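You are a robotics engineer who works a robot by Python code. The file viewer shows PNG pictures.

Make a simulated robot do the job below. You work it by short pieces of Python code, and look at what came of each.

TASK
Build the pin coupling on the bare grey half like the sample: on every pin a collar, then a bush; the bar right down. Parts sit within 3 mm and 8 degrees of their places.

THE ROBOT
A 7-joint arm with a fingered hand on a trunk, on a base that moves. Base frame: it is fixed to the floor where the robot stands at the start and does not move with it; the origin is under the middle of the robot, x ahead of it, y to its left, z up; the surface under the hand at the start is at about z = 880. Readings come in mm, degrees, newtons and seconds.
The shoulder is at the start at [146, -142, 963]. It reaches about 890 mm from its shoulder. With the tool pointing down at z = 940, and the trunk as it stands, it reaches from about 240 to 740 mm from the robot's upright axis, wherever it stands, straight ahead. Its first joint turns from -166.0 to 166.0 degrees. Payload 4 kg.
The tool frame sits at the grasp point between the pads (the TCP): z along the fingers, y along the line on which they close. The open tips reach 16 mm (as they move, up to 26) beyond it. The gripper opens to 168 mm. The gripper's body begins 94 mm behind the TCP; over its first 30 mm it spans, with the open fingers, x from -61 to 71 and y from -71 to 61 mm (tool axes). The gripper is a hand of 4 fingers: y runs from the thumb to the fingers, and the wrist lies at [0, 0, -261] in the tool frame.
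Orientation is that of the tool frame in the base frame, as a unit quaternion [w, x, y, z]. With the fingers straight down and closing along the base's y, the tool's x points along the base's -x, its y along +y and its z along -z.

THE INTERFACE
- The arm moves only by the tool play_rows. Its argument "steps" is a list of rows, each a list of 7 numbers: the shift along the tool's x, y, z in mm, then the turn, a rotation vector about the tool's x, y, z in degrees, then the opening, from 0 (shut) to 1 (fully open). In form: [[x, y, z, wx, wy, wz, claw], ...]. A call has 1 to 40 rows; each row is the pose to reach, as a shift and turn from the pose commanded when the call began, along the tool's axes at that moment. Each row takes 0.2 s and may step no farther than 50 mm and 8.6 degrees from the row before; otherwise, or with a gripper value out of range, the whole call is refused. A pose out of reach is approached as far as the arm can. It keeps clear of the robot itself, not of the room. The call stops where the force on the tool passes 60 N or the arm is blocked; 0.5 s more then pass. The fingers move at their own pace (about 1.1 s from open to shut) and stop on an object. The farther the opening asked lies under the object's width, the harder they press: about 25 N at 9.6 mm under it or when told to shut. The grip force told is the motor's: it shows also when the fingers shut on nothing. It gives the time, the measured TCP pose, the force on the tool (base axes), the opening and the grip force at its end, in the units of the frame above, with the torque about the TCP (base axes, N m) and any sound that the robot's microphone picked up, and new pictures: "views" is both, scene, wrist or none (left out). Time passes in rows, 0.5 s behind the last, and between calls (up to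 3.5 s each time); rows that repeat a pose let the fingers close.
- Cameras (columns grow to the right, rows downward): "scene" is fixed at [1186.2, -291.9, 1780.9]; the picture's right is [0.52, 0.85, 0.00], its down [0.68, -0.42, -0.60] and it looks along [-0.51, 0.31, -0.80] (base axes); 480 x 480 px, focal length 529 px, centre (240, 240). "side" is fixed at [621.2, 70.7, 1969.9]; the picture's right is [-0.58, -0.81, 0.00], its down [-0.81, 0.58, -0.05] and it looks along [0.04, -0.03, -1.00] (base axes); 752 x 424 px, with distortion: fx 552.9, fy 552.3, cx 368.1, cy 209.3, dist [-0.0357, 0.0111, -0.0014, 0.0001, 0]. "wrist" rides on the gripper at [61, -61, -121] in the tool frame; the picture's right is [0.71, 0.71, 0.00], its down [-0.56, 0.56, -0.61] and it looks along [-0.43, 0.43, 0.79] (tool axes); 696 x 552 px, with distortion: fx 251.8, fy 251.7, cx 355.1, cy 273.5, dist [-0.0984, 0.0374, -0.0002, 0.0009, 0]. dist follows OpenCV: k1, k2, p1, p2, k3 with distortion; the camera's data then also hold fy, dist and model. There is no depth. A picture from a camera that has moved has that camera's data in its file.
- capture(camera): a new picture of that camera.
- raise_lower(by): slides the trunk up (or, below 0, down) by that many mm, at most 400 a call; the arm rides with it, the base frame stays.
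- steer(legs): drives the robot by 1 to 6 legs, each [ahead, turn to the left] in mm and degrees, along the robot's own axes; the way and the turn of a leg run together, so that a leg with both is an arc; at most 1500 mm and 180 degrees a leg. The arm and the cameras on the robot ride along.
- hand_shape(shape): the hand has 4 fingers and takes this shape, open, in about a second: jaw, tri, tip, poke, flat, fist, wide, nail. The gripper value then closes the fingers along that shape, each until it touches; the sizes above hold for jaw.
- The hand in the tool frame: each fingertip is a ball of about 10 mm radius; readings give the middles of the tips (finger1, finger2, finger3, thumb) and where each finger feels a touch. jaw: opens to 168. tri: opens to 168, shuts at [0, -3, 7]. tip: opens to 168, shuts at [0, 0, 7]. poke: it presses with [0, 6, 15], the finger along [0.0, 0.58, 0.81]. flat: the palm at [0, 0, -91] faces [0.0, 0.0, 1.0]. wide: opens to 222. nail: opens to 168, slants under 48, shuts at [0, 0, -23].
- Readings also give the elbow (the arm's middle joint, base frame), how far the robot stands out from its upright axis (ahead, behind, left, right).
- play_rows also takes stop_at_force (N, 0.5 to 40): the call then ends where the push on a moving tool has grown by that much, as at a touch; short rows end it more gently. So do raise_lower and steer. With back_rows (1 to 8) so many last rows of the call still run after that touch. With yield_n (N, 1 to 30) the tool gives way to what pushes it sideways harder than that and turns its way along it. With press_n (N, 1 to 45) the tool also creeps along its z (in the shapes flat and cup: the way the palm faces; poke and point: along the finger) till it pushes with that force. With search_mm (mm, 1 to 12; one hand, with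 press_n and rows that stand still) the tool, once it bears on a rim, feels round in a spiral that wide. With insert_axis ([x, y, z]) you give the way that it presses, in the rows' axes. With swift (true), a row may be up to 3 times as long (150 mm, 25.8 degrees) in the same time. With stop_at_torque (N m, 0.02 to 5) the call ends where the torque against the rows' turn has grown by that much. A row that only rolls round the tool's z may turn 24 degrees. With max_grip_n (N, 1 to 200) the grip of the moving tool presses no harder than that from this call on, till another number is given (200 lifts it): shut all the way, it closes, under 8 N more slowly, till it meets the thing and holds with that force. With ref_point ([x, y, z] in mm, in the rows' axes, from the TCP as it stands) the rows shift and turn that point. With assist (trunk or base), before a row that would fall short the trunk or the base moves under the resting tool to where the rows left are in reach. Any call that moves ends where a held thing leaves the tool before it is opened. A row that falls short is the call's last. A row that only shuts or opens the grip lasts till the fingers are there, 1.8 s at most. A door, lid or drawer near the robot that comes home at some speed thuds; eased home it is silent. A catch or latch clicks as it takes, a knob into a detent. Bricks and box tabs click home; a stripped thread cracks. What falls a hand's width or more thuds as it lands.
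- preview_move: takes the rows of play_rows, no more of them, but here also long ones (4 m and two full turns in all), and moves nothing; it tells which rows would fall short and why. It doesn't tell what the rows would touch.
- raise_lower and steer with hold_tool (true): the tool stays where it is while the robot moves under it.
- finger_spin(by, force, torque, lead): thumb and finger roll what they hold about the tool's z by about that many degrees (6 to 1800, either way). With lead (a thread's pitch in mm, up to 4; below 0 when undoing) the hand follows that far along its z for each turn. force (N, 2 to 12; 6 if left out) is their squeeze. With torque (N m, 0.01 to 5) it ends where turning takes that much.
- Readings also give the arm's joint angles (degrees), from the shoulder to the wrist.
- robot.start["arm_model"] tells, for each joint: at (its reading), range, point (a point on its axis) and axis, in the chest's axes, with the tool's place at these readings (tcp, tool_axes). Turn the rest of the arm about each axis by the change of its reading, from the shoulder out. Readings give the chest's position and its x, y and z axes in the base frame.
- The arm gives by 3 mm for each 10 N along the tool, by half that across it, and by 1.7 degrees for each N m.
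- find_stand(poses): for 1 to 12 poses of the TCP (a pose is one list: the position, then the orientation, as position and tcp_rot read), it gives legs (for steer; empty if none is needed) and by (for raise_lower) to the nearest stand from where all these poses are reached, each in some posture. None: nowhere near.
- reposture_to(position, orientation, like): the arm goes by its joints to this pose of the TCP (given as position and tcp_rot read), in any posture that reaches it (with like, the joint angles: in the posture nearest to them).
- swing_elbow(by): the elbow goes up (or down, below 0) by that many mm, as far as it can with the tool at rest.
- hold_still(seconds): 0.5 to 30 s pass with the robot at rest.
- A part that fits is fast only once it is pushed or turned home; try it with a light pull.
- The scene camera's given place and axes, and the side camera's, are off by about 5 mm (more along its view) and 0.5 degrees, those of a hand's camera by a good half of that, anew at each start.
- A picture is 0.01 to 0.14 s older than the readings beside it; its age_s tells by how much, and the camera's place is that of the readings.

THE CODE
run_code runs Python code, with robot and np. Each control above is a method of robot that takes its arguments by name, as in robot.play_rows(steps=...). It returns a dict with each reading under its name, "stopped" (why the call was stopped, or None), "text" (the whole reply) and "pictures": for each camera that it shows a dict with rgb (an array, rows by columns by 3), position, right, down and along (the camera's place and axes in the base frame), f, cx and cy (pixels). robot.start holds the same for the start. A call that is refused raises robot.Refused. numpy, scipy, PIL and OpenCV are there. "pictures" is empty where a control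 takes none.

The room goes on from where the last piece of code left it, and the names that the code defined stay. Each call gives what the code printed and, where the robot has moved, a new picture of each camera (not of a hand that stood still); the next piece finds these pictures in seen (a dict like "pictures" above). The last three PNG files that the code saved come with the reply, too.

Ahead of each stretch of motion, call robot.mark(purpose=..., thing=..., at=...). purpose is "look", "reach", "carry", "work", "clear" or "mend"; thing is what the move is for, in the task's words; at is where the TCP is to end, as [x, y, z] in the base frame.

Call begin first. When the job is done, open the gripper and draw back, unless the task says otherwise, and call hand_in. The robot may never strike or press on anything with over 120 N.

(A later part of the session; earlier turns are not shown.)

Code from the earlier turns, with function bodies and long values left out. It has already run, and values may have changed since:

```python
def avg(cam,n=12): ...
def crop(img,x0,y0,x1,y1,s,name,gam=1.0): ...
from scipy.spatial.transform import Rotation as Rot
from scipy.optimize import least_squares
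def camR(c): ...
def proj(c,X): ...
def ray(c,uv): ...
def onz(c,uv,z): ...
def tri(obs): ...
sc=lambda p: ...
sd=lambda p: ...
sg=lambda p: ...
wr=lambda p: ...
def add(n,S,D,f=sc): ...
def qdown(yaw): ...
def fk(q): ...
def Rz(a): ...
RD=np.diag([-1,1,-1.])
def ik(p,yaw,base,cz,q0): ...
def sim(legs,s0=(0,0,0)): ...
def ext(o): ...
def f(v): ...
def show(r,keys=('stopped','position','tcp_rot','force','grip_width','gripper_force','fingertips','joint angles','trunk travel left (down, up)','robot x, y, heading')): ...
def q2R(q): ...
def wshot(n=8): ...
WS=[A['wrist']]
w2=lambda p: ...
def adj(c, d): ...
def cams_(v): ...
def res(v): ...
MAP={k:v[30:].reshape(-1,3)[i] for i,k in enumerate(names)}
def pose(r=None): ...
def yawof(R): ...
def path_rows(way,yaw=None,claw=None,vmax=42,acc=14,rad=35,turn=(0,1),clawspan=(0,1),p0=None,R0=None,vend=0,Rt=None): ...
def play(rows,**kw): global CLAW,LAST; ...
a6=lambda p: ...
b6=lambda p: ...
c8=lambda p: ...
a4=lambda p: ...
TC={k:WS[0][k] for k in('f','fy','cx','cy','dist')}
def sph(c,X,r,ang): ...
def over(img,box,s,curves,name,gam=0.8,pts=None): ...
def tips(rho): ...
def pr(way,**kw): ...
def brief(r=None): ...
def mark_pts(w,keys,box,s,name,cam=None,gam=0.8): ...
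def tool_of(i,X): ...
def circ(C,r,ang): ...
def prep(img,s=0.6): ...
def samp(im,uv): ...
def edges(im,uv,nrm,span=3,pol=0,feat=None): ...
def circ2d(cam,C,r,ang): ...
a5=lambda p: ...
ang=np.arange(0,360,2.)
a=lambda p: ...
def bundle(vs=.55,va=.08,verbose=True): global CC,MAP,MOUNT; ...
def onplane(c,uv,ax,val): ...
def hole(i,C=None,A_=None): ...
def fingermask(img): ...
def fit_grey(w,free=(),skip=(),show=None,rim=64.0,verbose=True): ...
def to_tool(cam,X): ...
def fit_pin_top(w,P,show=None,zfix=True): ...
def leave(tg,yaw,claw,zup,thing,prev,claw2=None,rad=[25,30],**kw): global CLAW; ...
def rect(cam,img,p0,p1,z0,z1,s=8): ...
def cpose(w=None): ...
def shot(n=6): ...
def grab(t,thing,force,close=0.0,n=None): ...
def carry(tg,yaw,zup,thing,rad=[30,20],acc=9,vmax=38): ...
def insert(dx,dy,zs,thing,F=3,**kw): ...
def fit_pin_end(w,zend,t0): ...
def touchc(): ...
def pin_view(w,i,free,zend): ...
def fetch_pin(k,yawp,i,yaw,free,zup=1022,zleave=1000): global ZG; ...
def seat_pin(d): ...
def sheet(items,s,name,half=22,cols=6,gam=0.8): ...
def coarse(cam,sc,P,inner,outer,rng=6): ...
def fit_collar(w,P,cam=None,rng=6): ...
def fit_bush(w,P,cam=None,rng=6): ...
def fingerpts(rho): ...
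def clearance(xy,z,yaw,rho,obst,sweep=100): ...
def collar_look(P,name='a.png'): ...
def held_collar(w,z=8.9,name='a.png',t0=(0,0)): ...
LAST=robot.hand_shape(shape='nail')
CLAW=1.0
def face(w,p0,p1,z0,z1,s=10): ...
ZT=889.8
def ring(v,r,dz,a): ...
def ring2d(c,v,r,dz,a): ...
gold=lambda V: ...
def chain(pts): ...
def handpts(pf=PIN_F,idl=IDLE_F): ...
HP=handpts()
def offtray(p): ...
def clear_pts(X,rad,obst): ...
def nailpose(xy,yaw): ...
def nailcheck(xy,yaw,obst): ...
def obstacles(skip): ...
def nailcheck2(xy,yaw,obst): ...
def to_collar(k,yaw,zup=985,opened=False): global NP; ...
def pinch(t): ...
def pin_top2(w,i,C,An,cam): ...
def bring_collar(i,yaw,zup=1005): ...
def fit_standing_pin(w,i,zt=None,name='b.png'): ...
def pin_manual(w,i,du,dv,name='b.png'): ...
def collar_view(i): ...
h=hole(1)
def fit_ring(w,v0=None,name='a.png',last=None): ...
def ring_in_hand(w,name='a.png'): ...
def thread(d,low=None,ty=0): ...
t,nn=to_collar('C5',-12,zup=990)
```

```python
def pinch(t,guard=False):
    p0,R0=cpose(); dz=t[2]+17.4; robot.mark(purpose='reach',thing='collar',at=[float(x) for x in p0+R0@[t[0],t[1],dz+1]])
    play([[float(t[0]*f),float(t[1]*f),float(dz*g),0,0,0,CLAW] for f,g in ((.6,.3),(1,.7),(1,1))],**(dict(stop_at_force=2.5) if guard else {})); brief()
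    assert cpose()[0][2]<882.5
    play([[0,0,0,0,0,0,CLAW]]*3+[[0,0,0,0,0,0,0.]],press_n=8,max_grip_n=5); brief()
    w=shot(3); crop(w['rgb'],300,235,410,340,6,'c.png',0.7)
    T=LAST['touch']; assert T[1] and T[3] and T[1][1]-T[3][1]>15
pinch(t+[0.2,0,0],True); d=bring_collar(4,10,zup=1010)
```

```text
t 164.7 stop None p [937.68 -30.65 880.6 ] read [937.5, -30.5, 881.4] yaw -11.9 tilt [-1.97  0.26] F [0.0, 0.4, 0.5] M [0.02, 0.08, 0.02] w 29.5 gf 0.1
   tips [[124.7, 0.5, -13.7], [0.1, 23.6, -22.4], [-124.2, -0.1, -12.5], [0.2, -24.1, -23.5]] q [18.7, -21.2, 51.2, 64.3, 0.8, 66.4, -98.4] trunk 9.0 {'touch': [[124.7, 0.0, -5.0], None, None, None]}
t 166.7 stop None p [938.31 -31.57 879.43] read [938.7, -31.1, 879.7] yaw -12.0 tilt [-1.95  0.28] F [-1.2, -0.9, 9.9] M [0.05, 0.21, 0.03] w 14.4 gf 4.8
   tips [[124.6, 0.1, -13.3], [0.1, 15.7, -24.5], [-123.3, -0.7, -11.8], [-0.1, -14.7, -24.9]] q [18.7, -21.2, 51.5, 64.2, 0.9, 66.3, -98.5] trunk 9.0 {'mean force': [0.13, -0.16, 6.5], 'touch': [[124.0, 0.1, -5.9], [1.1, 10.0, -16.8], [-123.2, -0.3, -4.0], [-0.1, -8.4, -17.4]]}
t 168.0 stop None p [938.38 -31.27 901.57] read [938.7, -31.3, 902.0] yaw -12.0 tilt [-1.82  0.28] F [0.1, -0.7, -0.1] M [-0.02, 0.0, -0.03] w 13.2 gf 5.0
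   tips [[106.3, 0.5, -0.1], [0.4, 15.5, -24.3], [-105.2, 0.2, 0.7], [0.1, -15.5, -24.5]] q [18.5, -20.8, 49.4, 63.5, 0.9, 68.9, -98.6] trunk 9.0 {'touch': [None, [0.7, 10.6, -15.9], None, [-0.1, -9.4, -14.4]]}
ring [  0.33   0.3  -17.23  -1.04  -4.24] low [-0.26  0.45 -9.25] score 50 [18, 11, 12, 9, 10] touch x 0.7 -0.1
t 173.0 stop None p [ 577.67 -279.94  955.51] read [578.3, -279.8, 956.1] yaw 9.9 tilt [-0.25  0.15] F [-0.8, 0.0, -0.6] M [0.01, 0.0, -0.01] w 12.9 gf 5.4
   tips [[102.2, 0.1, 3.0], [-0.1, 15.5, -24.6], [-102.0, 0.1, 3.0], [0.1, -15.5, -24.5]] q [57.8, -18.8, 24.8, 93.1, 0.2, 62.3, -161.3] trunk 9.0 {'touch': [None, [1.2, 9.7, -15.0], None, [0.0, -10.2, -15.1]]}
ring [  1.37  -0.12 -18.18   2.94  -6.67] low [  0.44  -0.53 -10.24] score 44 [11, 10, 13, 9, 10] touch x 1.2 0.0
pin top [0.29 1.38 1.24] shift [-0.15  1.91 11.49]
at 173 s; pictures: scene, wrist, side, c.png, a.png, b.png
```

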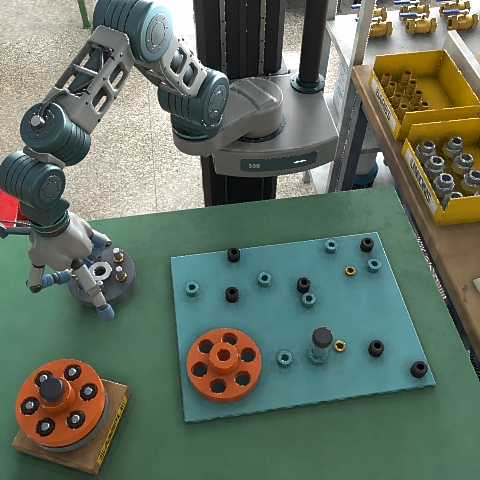

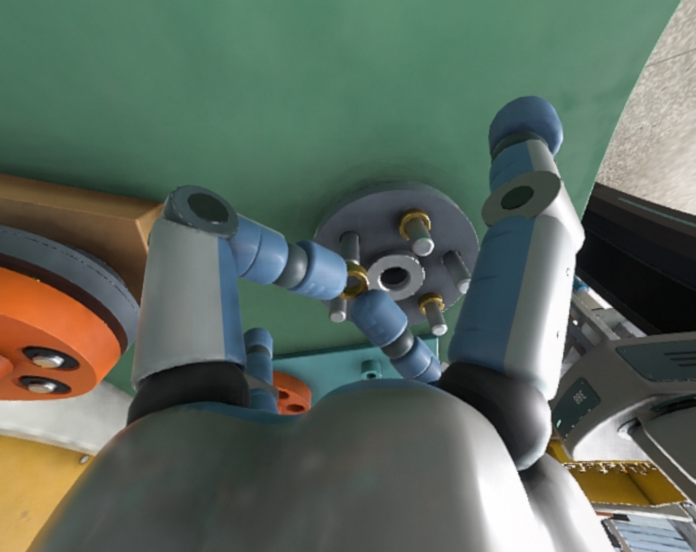

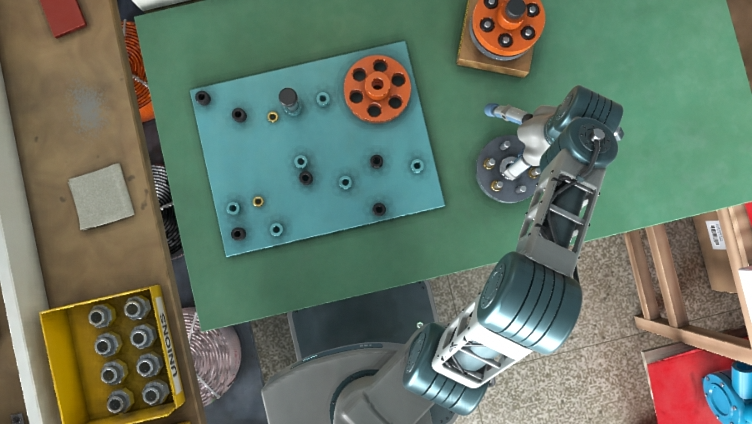

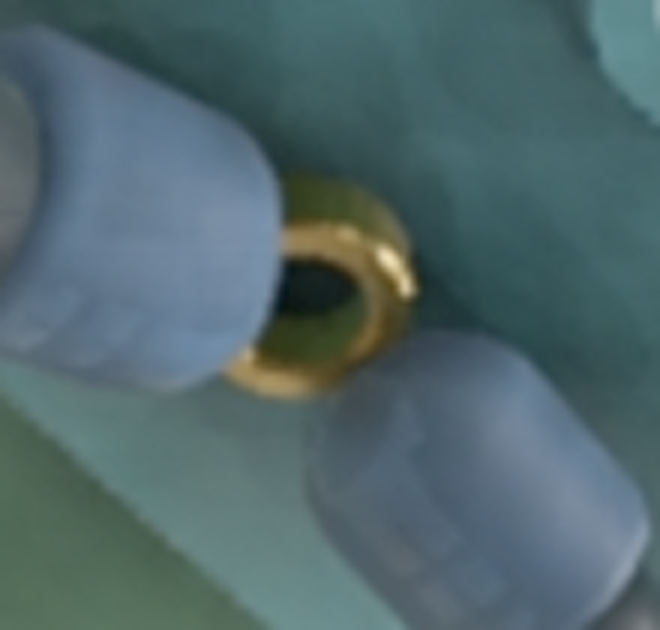

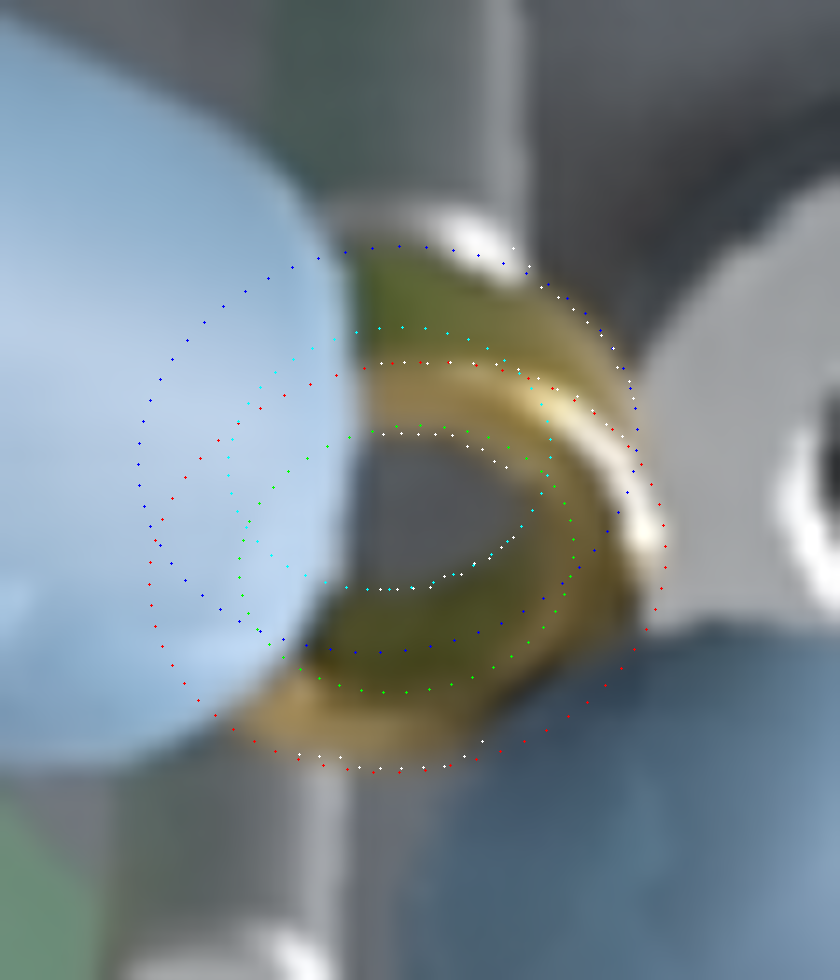

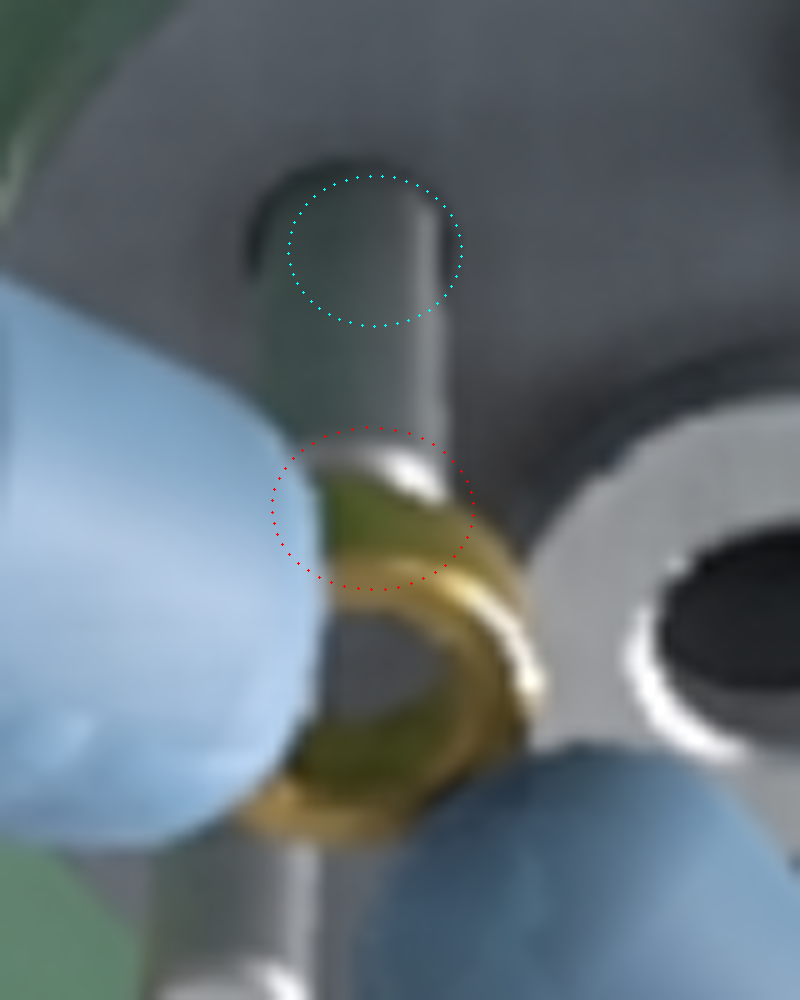

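```python
thread([-1.4,1.0,10.8],[0.1,0,-9.7],3.5)
robot.mark(purpose='clear',thing='collar',at=[578,-279,990])
play([[0,0,0,0,0,0,0.18]]); brief(); w=shot(3); crop(w['rgb'],290,205,430,340,6,'c.png',0.8)
ob=obstacles(['C0','C1','C3','C4','C5'])
for dx,dy in ((44,20),(48,20),(48,24),(52,20),(52,26),(52,-8),(56,-8)):
    xy=MAP['C4'][:2]+[dx,dy]; L=[(y,nailcheck(xy,y,ob)) for y in range(-180,0,2)]; L=[x for x in L if x[1] and max(x[1][2])>18]; L.sort(key=lambda x:-x[1][0][0]); print(dx,dy,L[:2],nailcheck2(xy,L[0][0],ob))
# pushing with an idle fingertip: hand poses that keep everything else clear
def pushpose(xy,yaw,ty,side,h=0):
    R=Rz(yaw)@RD@Rot.from_euler('y',ty,degrees=True).as_matrix(); tip=np.array([side*124.3,0,-13]); return np.array([xy[0],xy[1],ZT+h])-R@tip,R
res_=[]
for side in (1,-1):
  for yaw in range(-180,21,6):
    for tl in (6,10,15):
        cs=[]
        for f in (0,.5,1):
            p,R=pushpose(MAP['C4'][:2]+f*np.array([48,22]),yaw,-side*tl,side,13.5); cs.append(clear_pts(p+HP[:,:3]@R.T,HP[:,3],ob))
        res_.append((min(cs),side,yaw,tl,p.round()))
res_.sort(key=lambda x:-x[0][0])
for x in res_[:5]: print(x)
for x in sorted([x for x in res_ if x[0][0]>10 and x[3]==10],key=lambda x:(x[1],x[2])): print(x)
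```

```text
t 175.1 stop None p [ 578.14 -278.24  926.42] read [578.5, -278.5, 926.8] yaw 10.0 tilt [-3.47 -0.42] F [0.3, 0.2, 0.2] M [0.01, -0.01, 0.06] w 12.2 gf 5.2
   tips [[102.2, 0.1, 3.0], [-0.1, 15.5, -24.6], [-102.0, 0.1, 3.0], [0.1, -15.5, -24.5]] q [56.6, -20.2, 28.2, 94.3, 6.2, 58.8, -163.6] trunk 9.0 {'touch': [None, [1.0, 10.0, -15.0], None, [0.7, -10.2, -14.8]]}
t 176.5 stop None p [ 578.1  -278.32  926.16] read [578.5, -278.6, 926.5] yaw 10.0 tilt [-3.46 -0.48] F [0.0, -0.3, -0.5] M [-0.02, 0.0, 0.0] w 30.6 gf 0.1
   tips [[123.1, 0.0, -11.7], [0.3, 24.0, -23.7], [-122.7, -0.4, -12.7], [0.3, -24.8, -22.8]] q [56.6, -20.2, 28.2, 94.4, 6.2, 58.7, -163.6] trunk 9.0 {'mean force': [0.16, 0.06, 0.09]}
44 20 [(-74, ((16.3, 'bar0'), 1.95, [-16.0, 19.0])), (-72, ((14.2, 'bar0'), 1.95, [-19.0, 22.0]))] (16.6, 'bar0')
48 20 [(-76, ((17.9, 'bar0'), 1.95, [-12.0, 19.0])), (-74, ((15.8, 'bar0'), 1.95, [-15.0, 22.0]))] (18.0, 'bar0')
48 24 [(-72, ((17.1, 'B4'), 1.95, [-14.0, 24.0])), (-74, ((16.4, 'B4'), 1.95, [-11.0, 21.0]))] (17.5, 'bar0')
52 20 [(-76, ((17.5, 'bar0'), 1.95, [-11.0, 23.0])), (-78, ((17.4, 'B4'), 1.95, [-8.0, 19.0]))] (17.5, 'bar0')
52 26 [(-70, ((14.5, 'B4'), 1.95, [-13.0, 30.0])), (-72, ((13.8, 'B4'), 1.95, [-10.0, 27.0]))] (15.3, 'B4')
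52 -8 [(-22, ((12.0, 'B4'), 1.95, [-137.0, 84.0])), (-24, ((11.1, 'bar0'), 1.95, [-133.0, 84.0]))] (13.6, 'bar0')
56 -8 [(-22, ((15.5, 'B5'), 1.95, [-136.0, 88.0])), (-24, ((14.7, 'bar0'), 1.95, [-132.0, 88.0]))] (17.3, 'bar0')
((10.6, 'B4'), 1, -18, 6, array([1086.,   61.,  903.]))
((10.6, 'B4'), 1, -18, 10, array([1086.,   61.,  912.]))
((10.6, 'B4'), 1, -18, 15, array([1085.,   61.,  923.]))
((10.6, 'B4'), 1, -12, 6, array([1090.,   73.,  903.]))
((10.6, 'B4'), 1, -12, 10, array([1089.,   74.,  912.]))
((10.5, 'B4'), 1, -36, 10, array([1068.,   26.,  912.]))
((10.5, 'B4'), 1, -30, 10, array([1075.,   37.,  912.]))
((10.5, 'B4'), 1, -24, 10, array([1081.,   49.,  912.]))
((10.6, 'B4'), 1, -18, 10, array([1086.,   61.,  912.]))
((10.6, 'B4'), 1, -12, 10, array([1089.,   74.,  912.]))
((10.4, 'B4'), 1, -6, 10, array([1091.,   86.,  912.]))
at 176 s; pictures: scene, wrist, side, c.png
```

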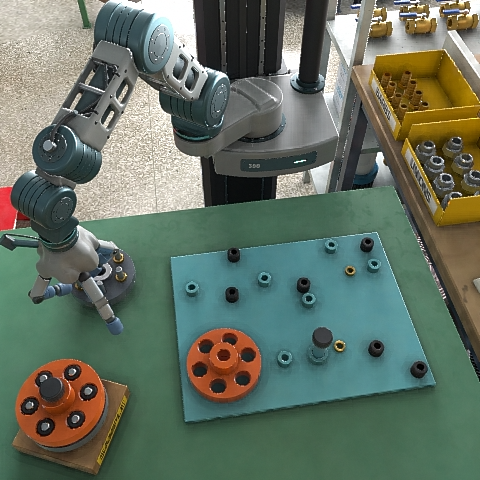

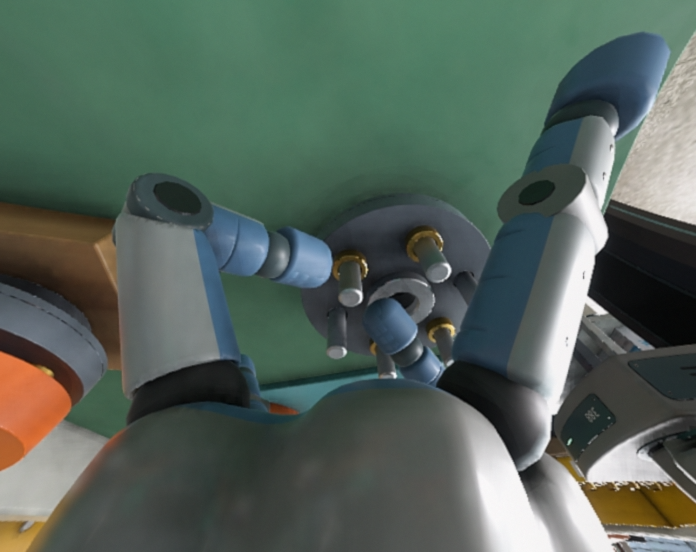

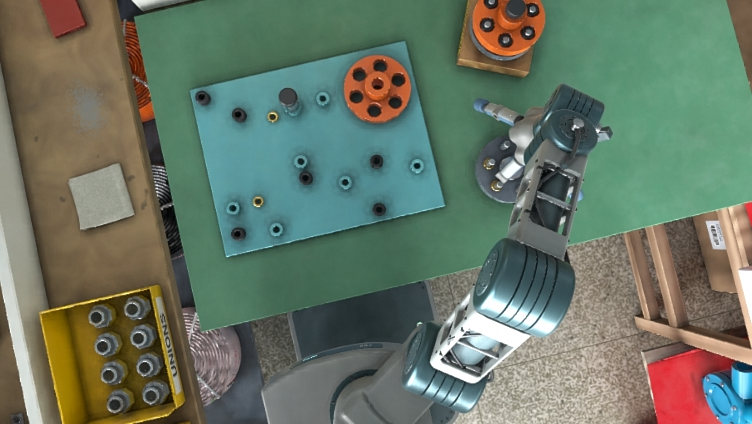

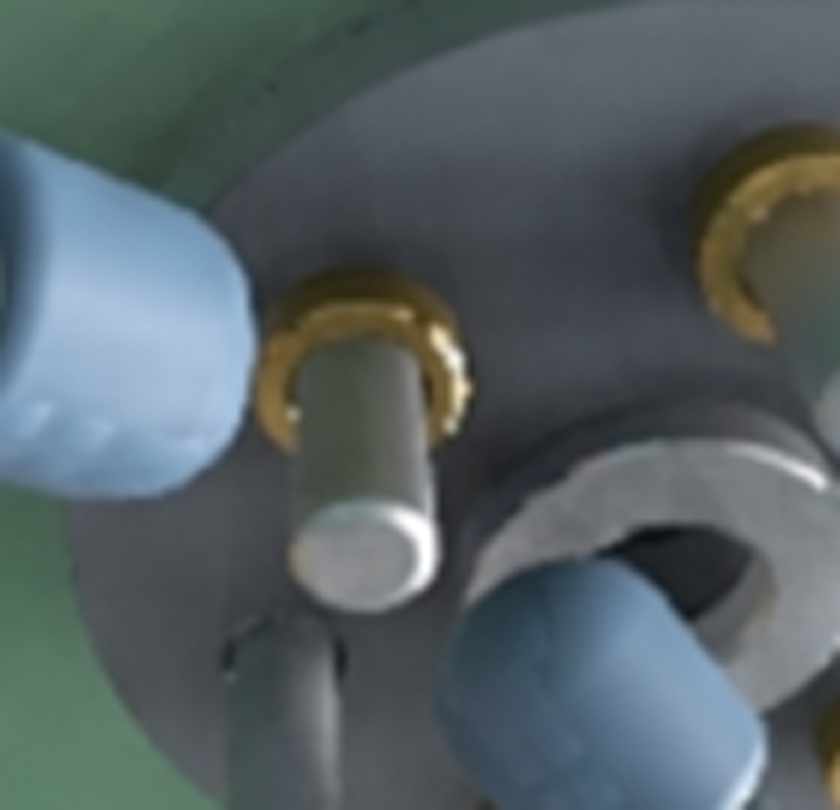

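```python
DR=np.array([44,19.])
for yaw in (-30,-40,-50,-60,-74):
    for tl in (6,10,14):
        cs=[]
        for f in (0,.25,.5,.75,1):
            p,R=pushpose(MAP['C4'][:2]+f*DR,yaw,tl,-1,13.5); cs.append(clear_pts(p+HP[:,:3]@R.T,HP[:,3],ob))
        print(yaw,tl,cs,p.round())
```

```text
-30 6 [(8.5, 'B2'), (14.0, 'B2'), (15.2, 'P3'), (11.8, 'B4'), (4.8, 'B4')] [855. 159. 903.]
-30 10 [(16.9, 'B2'), (21.7, 'B2'), (21.0, 'B4'), (12.0, 'B4'), (5.3, 'B4')] [856. 159. 912.]
-30 14 [(19.5, 'barsock'), (25.8, 'bar0'), (21.0, 'B4'), (12.2, 'B4'), (5.8, 'B4')] [856. 158. 921.]
-40 6 [(17.9, 'B2'), (19.9, 'B3'), (12.0, 'B3'), (8.7, 'B3'), (3.5, 'B4')] [868. 177. 903.]
-40 10 [(19.8, 'barsock'), (26.8, 'barsock'), (19.7, 'B4'), (10.8, 'B4'), (4.3, 'B4')] [868. 177. 912.]
-40 14 [(19.8, 'barsock'), (26.7, 'barsock'), (19.9, 'B4'), (11.2, 'B4'), (4.9, 'B4')] [869. 176. 921.]
-50 6 [(8.7, 'B3'), (8.7, 'B3'), (10.5, 'B3'), (9.0, 'B4'), (2.3, 'B4')] [883. 192. 903.]
-50 10 [(19.8, 'barsock'), (25.9, 'B3'), (18.5, 'B4'), (9.6, 'B4'), (3.2, 'B4')] [883. 192. 912.]
-50 14 [(19.8, 'barsock'), (27.1, 'barsock'), (18.9, 'B4'), (10.2, 'B4'), (4.2, 'B4')] [884. 191. 921.]
-60 6 [(19.8, 'barsock'), (26.9, 'B4'), (16.6, 'B4'), (7.6, 'B4'), (1.4, 'B4')] [901. 205. 903.]
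-60 10 [(19.8, 'barsock'), (27.1, 'barsock'), (17.2, 'B4'), (8.5, 'B4'), (2.4, 'B4')] [901. 204. 912.]
-60 14 [(19.8, 'barsock'), (27.1, 'barsock'), (17.8, 'B4'), (9.3, 'B4'), (3.5, 'B4')] [902. 204. 921.]
-74 6 [(19.8, 'barsock'), (24.4, 'B4'), (14.3, 'B4'), (5.9, 'B4'), (0.6, 'B4')] [929. 217. 903.]
-74 10 [(19.8, 'barsock'), (25.3, 'B4'), (15.4, 'B4'), (7.1, 'B4'), (1.8, 'B4')] [929. 216. 912.]
-74 14 [(19.8, 'barsock'), (26.1, 'B4'), (16.4, 'B4'), (8.2, 'B4'), (3.0, 'B4')] [929. 215. 921.]
at 176 s; pictures: none, as the robot has not moved
```

```python
DR=np.array([56,-8.])
for yaw in (-10,-22,-34):
    for tl in (10,14,18):
        cs=[]
        for f in (0,.25,.5,.75,1):
            p,R=pushpose(MAP['C4'][:2]+f*DR,yaw,tl,-1,13.5); cs.append(clear_pts(p+HP[:,:3]@R.T,HP[:,3],ob))
        print(yaw,tl,cs,p.round())
for dx,dy in ((56,-8),(60,-8),(56,-4),(56,-12)):
    xy=MAP['C4'][:2]+[dx,dy]; print(dx,dy,[(y,nailcheck(xy,y,ob)[0],nailcheck2(xy,y,ob)) for y in (-18,-22,-26)])
p,R=pushpose(MAP['C4'][:2],-22,14,-1,13.5)
print(robot.preview_move(steps=pr([[578,-278,1010],[p[0],p[1],1010],p],Rt=R))['text'])
```

```text
-10 10 [(17.7, 'B2'), (17.7, 'bar0'), (17.3, 'bar0'), (17.3, 'bar0'), (20.0, 'bar0')] [853.  91. 912.]
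-10 14 [(17.6, 'bar0'), (17.8, 'bar0'), (17.1, 'bar0'), (18.0, 'bar0'), (22.3, 'bar0')] [854.  91. 921.]
-10 18 [(17.4, 'bar0'), (17.6, 'bar0'), (16.9, 'bar0'), (19.3, 'bar0'), (25.0, 'bar0')] [855.  91. 929.]
-22 10 [(14.9, 'B2'), (19.2, 'bar0'), (21.0, 'P2'), (24.1, 'P2'), (28.3, 'bar0')] [860. 116. 912.]
-22 14 [(18.9, 'bar0'), (19.2, 'bar0'), (22.5, 'bar0'), (24.8, 'bar0'), (29.2, 'bar0')] [861. 116. 921.]
-22 18 [(18.5, 'bar0'), (19.1, 'bar0'), (22.1, 'bar0'), (25.0, 'bar0'), (30.6, 'bar0')] [862. 115. 929.]
-34 10 [(19.3, 'B2'), (20.7, 'bar0'), (24.8, 'bar0'), (29.3, 'B4'), (31.4, 'B4')] [872. 139. 912.]
-34 14 [(19.6, 'barsock'), (20.5, 'bar0'), (24.8, 'bar0'), (30.0, 'B4'), (32.6, 'B4')] [873. 139. 921.]
-34 18 [(19.5, 'barsock'), (20.2, 'bar0'), (24.8, 'bar0'), (30.5, 'bar0'), (33.7, 'B4')] [874. 138. 929.]
56 -8 [(-18, (12.3, 'B4'), (15.7, 'B4')), (-22, (15.5, 'B5'), (17.3, 'bar0')), (-26, (12.6, 'bar0'), (12.8, 'bar0'))]
60 -8 [(-18, (14.9, 'B5'), (18.7, 'B4')), (-22, (13.6, 'B5'), (20.7, 'bar0')), (-26, (13.3, 'B5'), (16.3, 'bar0'))]
56 -4 [(-18, (10.6, 'B4'), (13.6, 'B4')), (-22, (13.2, 'B5'), (15.4, 'bar0')), (-26, (10.8, 'bar0'), (10.8, 'bar0'))]
56 -12 [(-18, (13.8, 'B4'), (17.9, 'B4')), (-22, (17.4, 'B4'), (18.9, 'bar0')), (-26, (14.4, 'bar0'), (14.9, 'bar0'))]
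every row is in reach
fingertips at the last pose, as now bent (base frame): [[697.0, 168.0, 961.0], [819.0, 144.0, 943.0], [918.0, 79.0, 902.0], [801.0, 99.0, 942.0]]
at 176 s; pictures: scene, wrist, side
```

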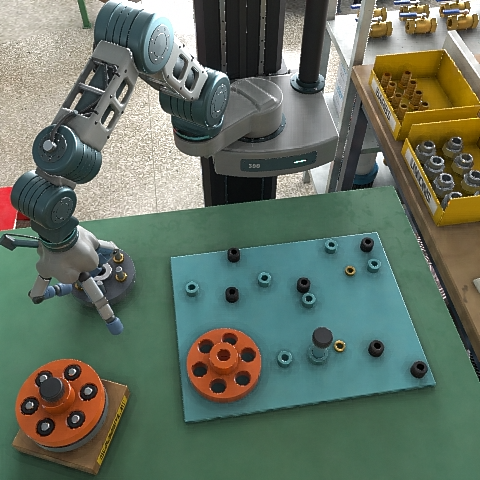

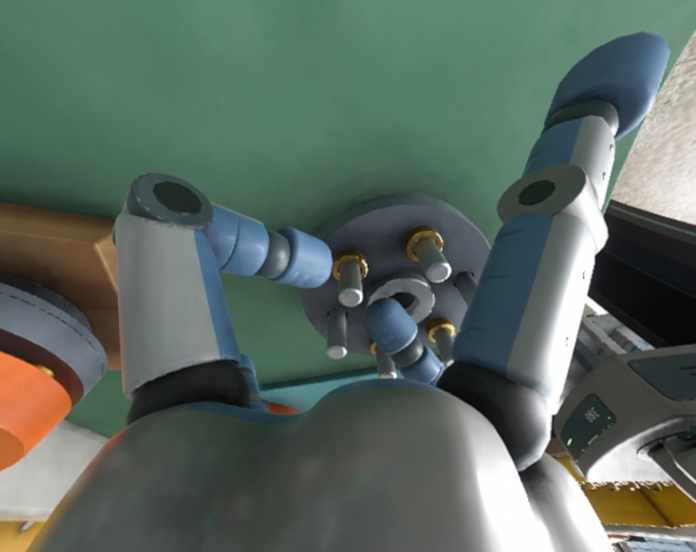

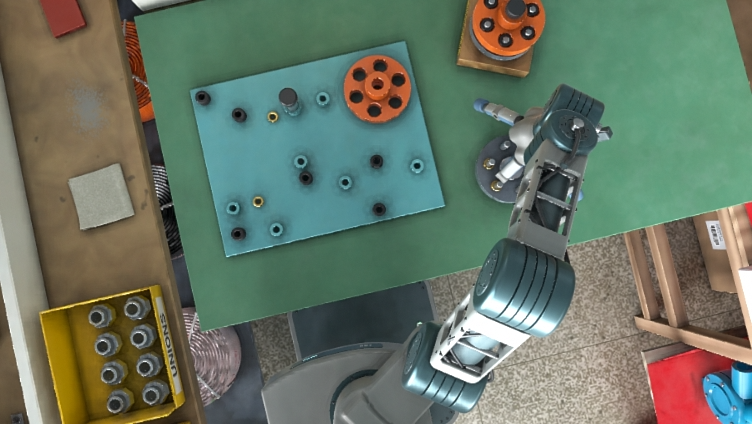

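```python
DR=np.array([56,-11.]); p,R=pushpose(MAP['C4'][:2]-1.0*np.array([.927,-.375]),-22,14,-1,25); p0,R0=cpose()
rows=path_rows([[p0[0],p0[1],1020],[p[0],p[1],1020],p],Rt=R,p0=p0,R0=R0,rad=[40,25],turn=(.1,.8),acc=11)
robot.mark(purpose='reach',thing='collar',at=[float(x) for x in p]); play(rows); brief()
p0,R0=cpose(); tip=p0+R0@LAST['fingertips'][2]; print('tip',tip,tip-MAP['C4'])
sc_=avg('scene',4); crop(sc_['rgb'],290,300,400,390,9,'a.png',0.7); w=shot(); mark_pts(w,MAP,(200,280,400,430),6,'b.png')
```

```text
t 180.7 stop None p [805.01 124.21 931.48] read [805.2, 124.6, 932.3] yaw -22.0 tilt [-12.92   5.16] F [-0.5, 0.8, -0.5] M [0.0, 0.02, 0.01] w 30.9 gf 0.0
   tips [[123.7, 0.2, -11.6], [0.3, 24.0, -23.7], [-124.2, 0.1, -13.5], [0.3, -24.8, -22.8]] q [7.8, -19.1, 20.3, 107.2, -6.4, 66.1, -73.2] trunk 9.0 {}
tip [919.79  77.93 914.41] [ 0.29  0.45 16.62]
at 181 s; pictures: scene, wrist, side, a.png, b.png
```

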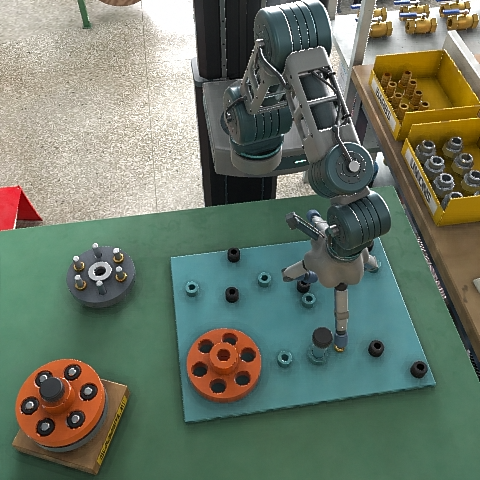

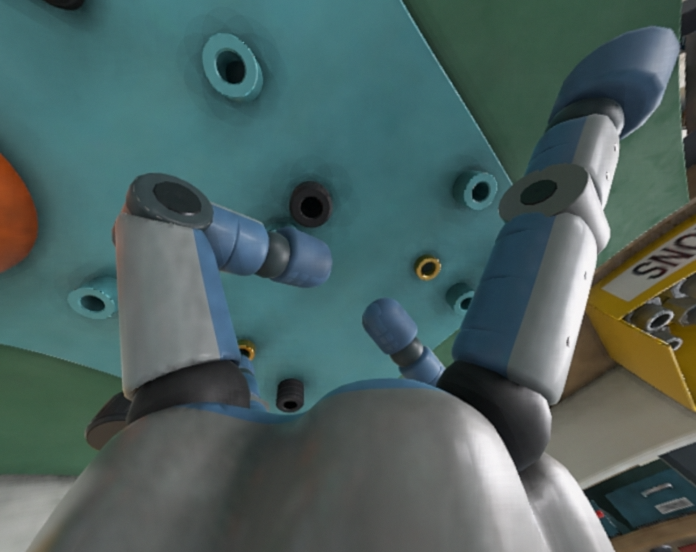

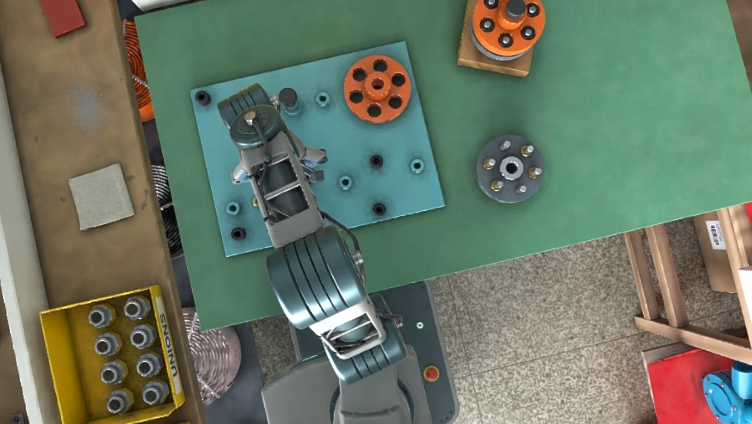

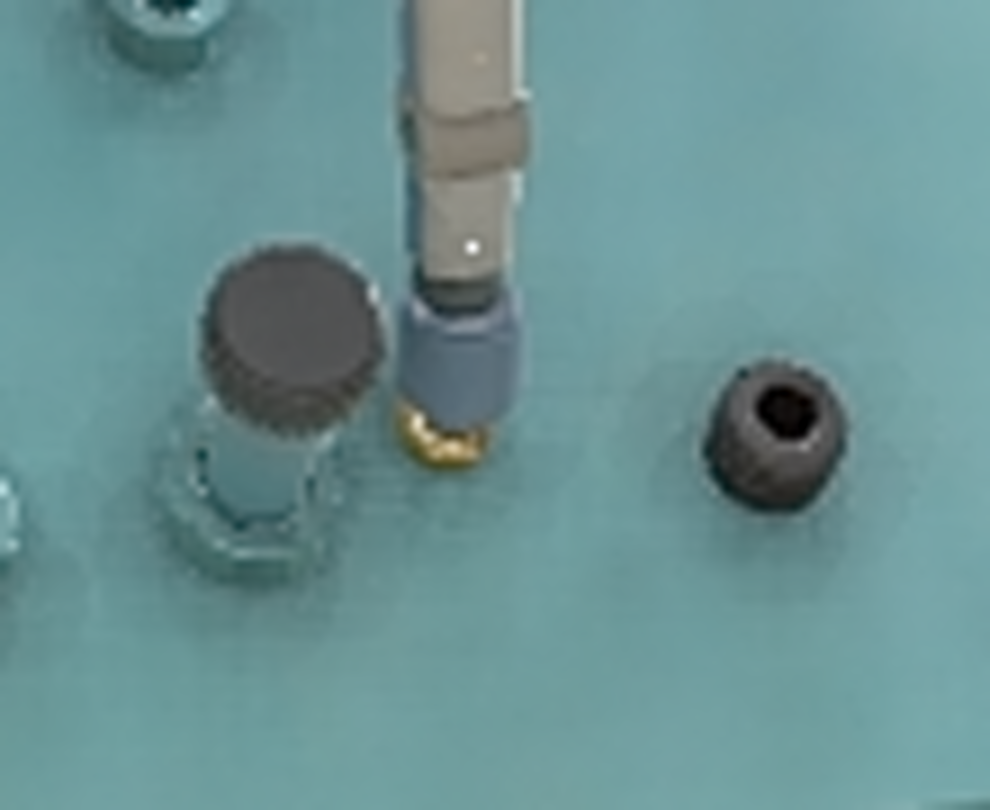

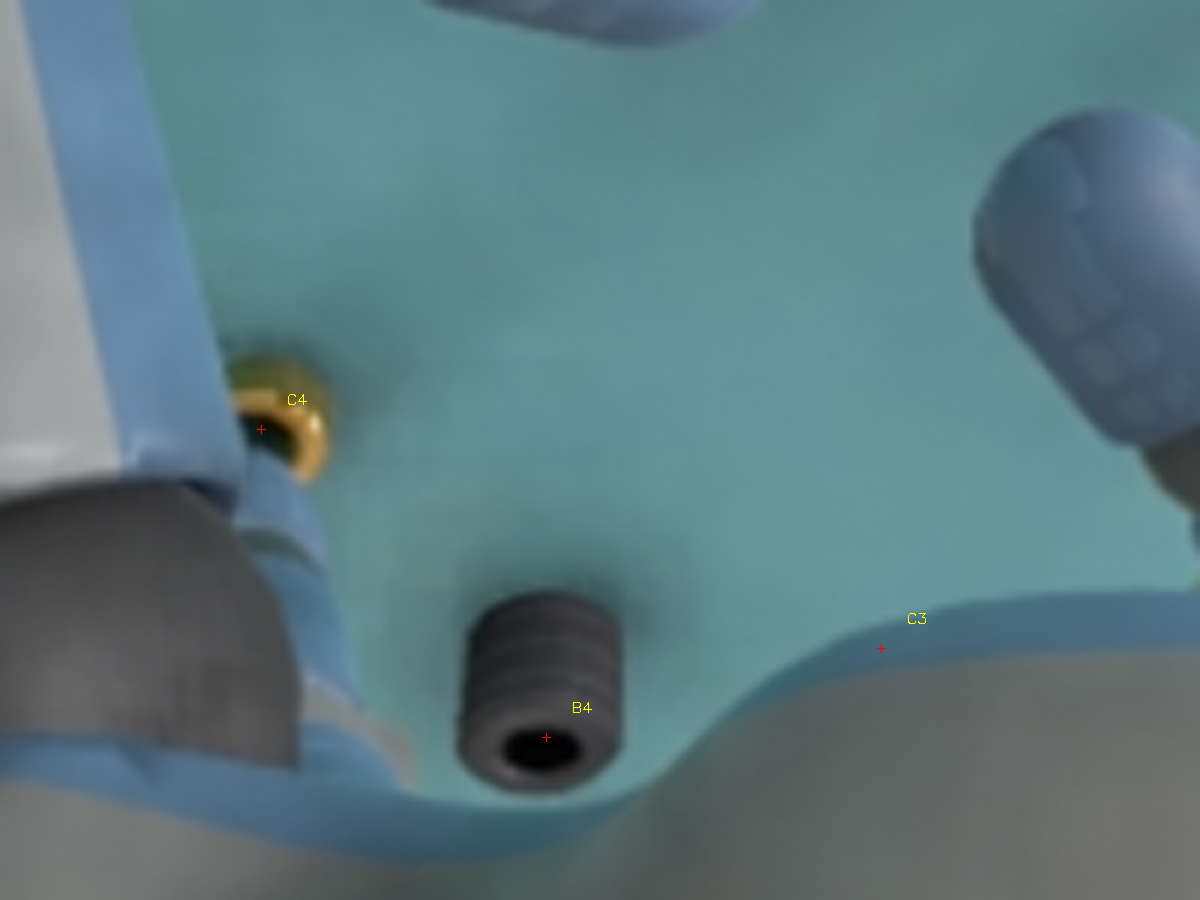

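```python
p0,R0=cpose(); dn=R0.T@[0,0,-1.]
play([[*map(float,dn*z),0,0,0,CLAW] for z in (4,7,9,11,13,15)],stop_at_force=1.5); brief()
p0,R0=cpose(); tip=p0+R0@LAST['fingertips'][2]; print('tip',tip-MAP['C4'])
assert LAST['stopped'] and LAST['touch'][2]
dv=R0.T@np.r_[DR,0]; robot.mark(purpose='work',thing='collar',at=[float(x) for x in p0+np.r_[DR,0]])
play([[*map(float,dv*f),0,0,0,CLAW] for f in (.04,.14,.3,.5,.7,.86,.96,1)],press_n=2,insert_axis=[float(x) for x in dn]); brief()
sc_=avg('scene',4); crop(sc_['rgb'],300,310,410,400,9,'a.png',0.7); w=shot(); mark_pts(w,MAP,(200,280,400,430),6,'b.png')
```

```text
t 182.4 stop stopped in row 6: the force on the tool changed by as much as was asked; the commanded pose now lies on the row's line, as far along as the tool got p [803.88 125.42 921.12] read [804.0, 125.3, 920.7] yaw -22.0 tilt [-12.74   4.98] F [-0.1, -0.2, 1.7] M [-0.06, -0.09, 0.02] w 30.9 gf 0.0
   tips [[123.7, 0.2, -11.6], [0.3, 24.0, -23.7], [-124.2, 0.1, -13.5], [0.3, -24.8, -22.8]] q [7.9, -19.5, 21.2, 108.2, -5.9, 64.0, -73.5] trunk 10.0 {'touch': [None, None, [-126.4, 0.2, -6.8], None], 'stopped in row 6': "the force on the tool changed by as much as was asked; the commanded pose now lies on the row's line, as far along as the tool got"}
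tip [-0.78  1.63  6.79]
t 184.6 stop None p [860.03 114.67 918.97] read [859.9, 114.5, 919.2] yaw -22.0 tilt [-12.45   4.94] F [-0.1, 0.2, 2.3] M [-0.09, -0.23, -0.04] w 30.9 gf 0.1
   tips [[123.7, 0.2, -11.6], [0.3, 24.0, -23.7], [-125.6, -0.6, -13.3], [0.3, -24.8, -22.8]] q [5.5, -16.0, 31.6, 92.0, -6.7, 69.7, -73.6] trunk 10.0 {'touch': [None, None, [-127.3, -0.4, -8.7], None]}
at 185 s; pictures: scene, wrist, side, a.png, b.png
```

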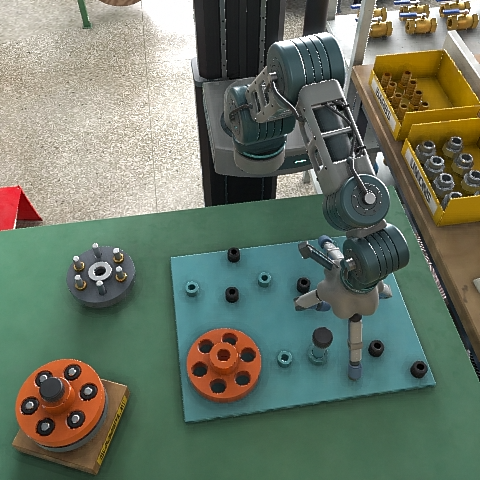

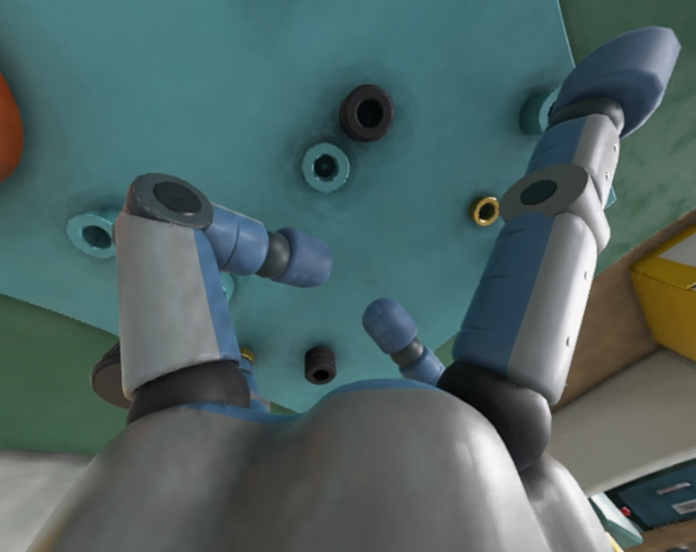

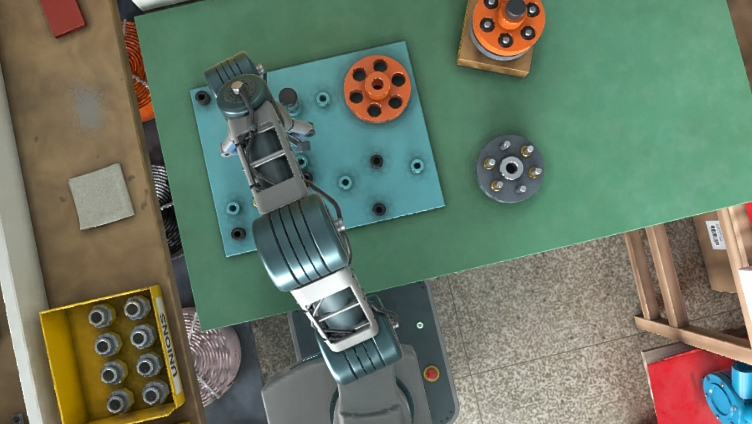

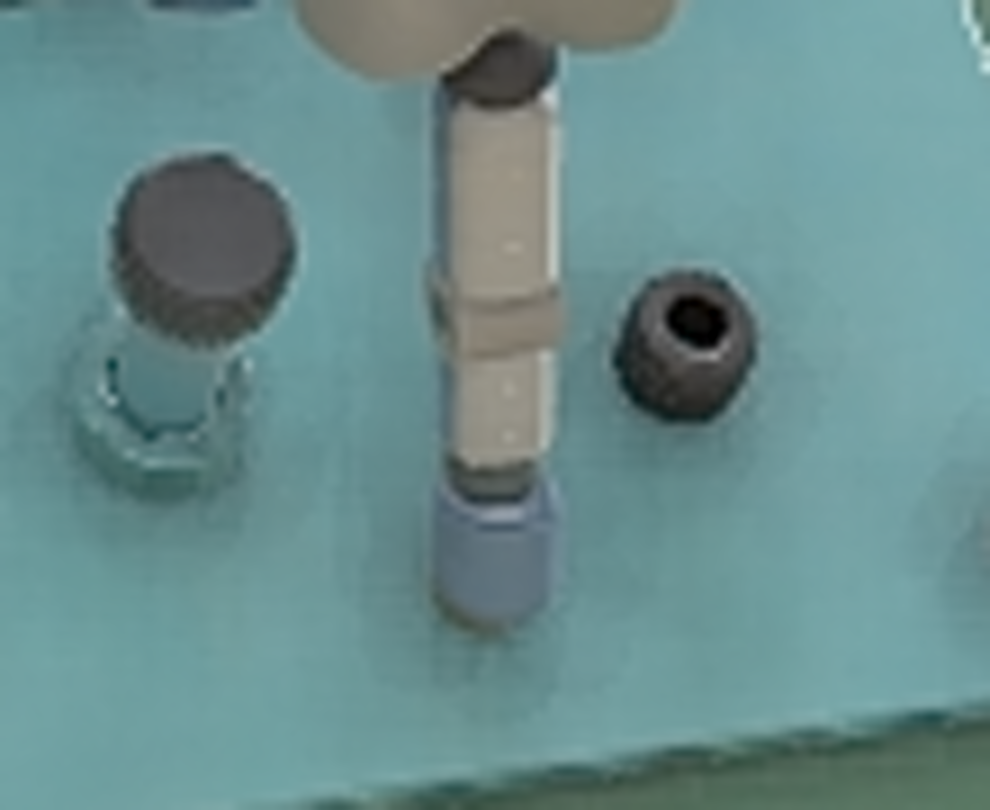

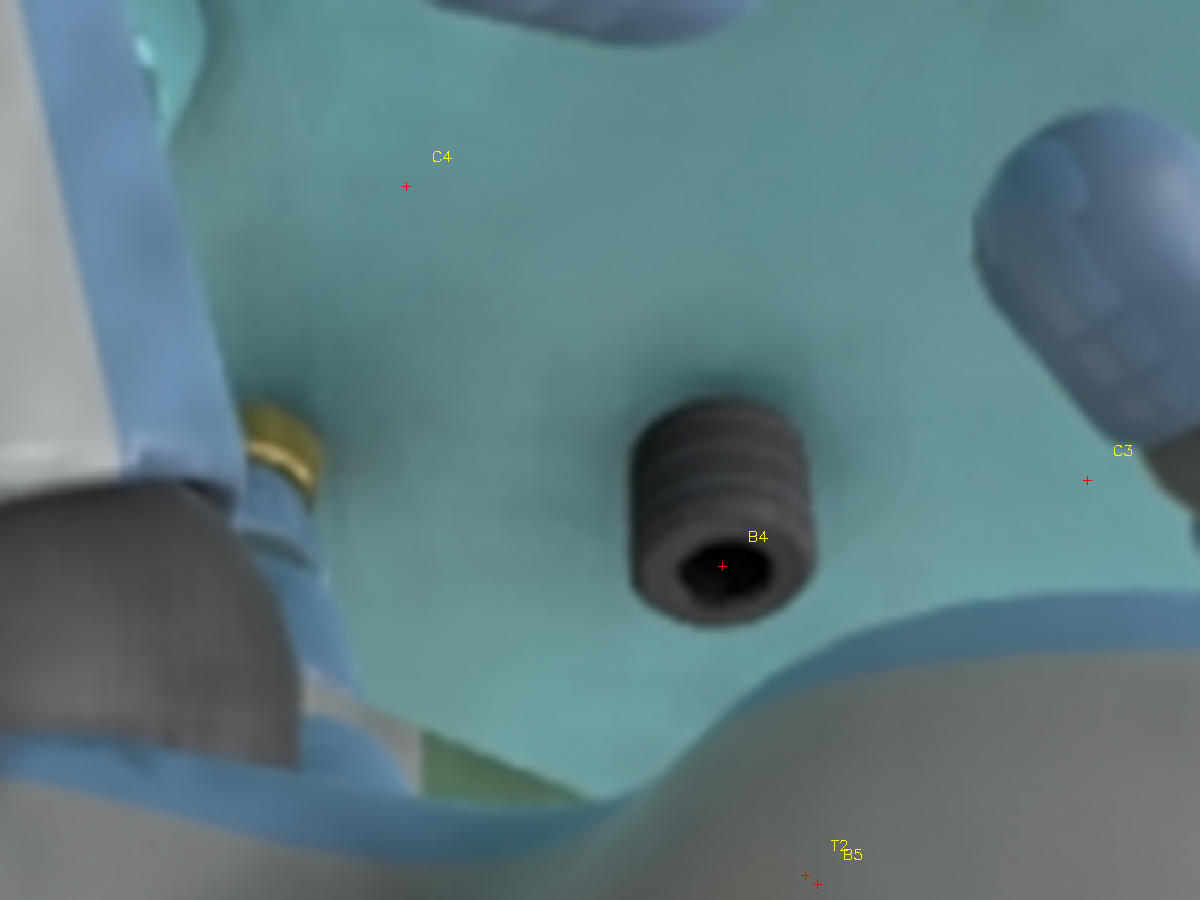

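```python
MAP['C4']=MAP['C4']+np.r_[DR,0]
t,nn=to_collar('C4',-22,zup=975,opened=True)
```

```text
t 187.2 stop None p [974.5   65.5  895.91] read [973.8, 65.8, 896.1] yaw -21.9 tilt [-2.58  0.92] F [0.2, -0.4, -1.4] M [-0.01, 0.0, 0.0] w 30.9 gf 0.0
   tips [[123.7, 0.2, -11.6], [0.3, 24.0, -23.7], [-124.6, 0.2, -13.1], [0.3, -24.8, -22.8]] q [4.0, -13.2, 49.4, 64.4, -0.9, 68.8, -80.2] trunk 10.0 {}
collar in tool [ 1.5   1.13 -1.81] map err [-1.89  0.6   0.  ] 20
at 187 s; pictures: scene, wrist, side, a.png
```

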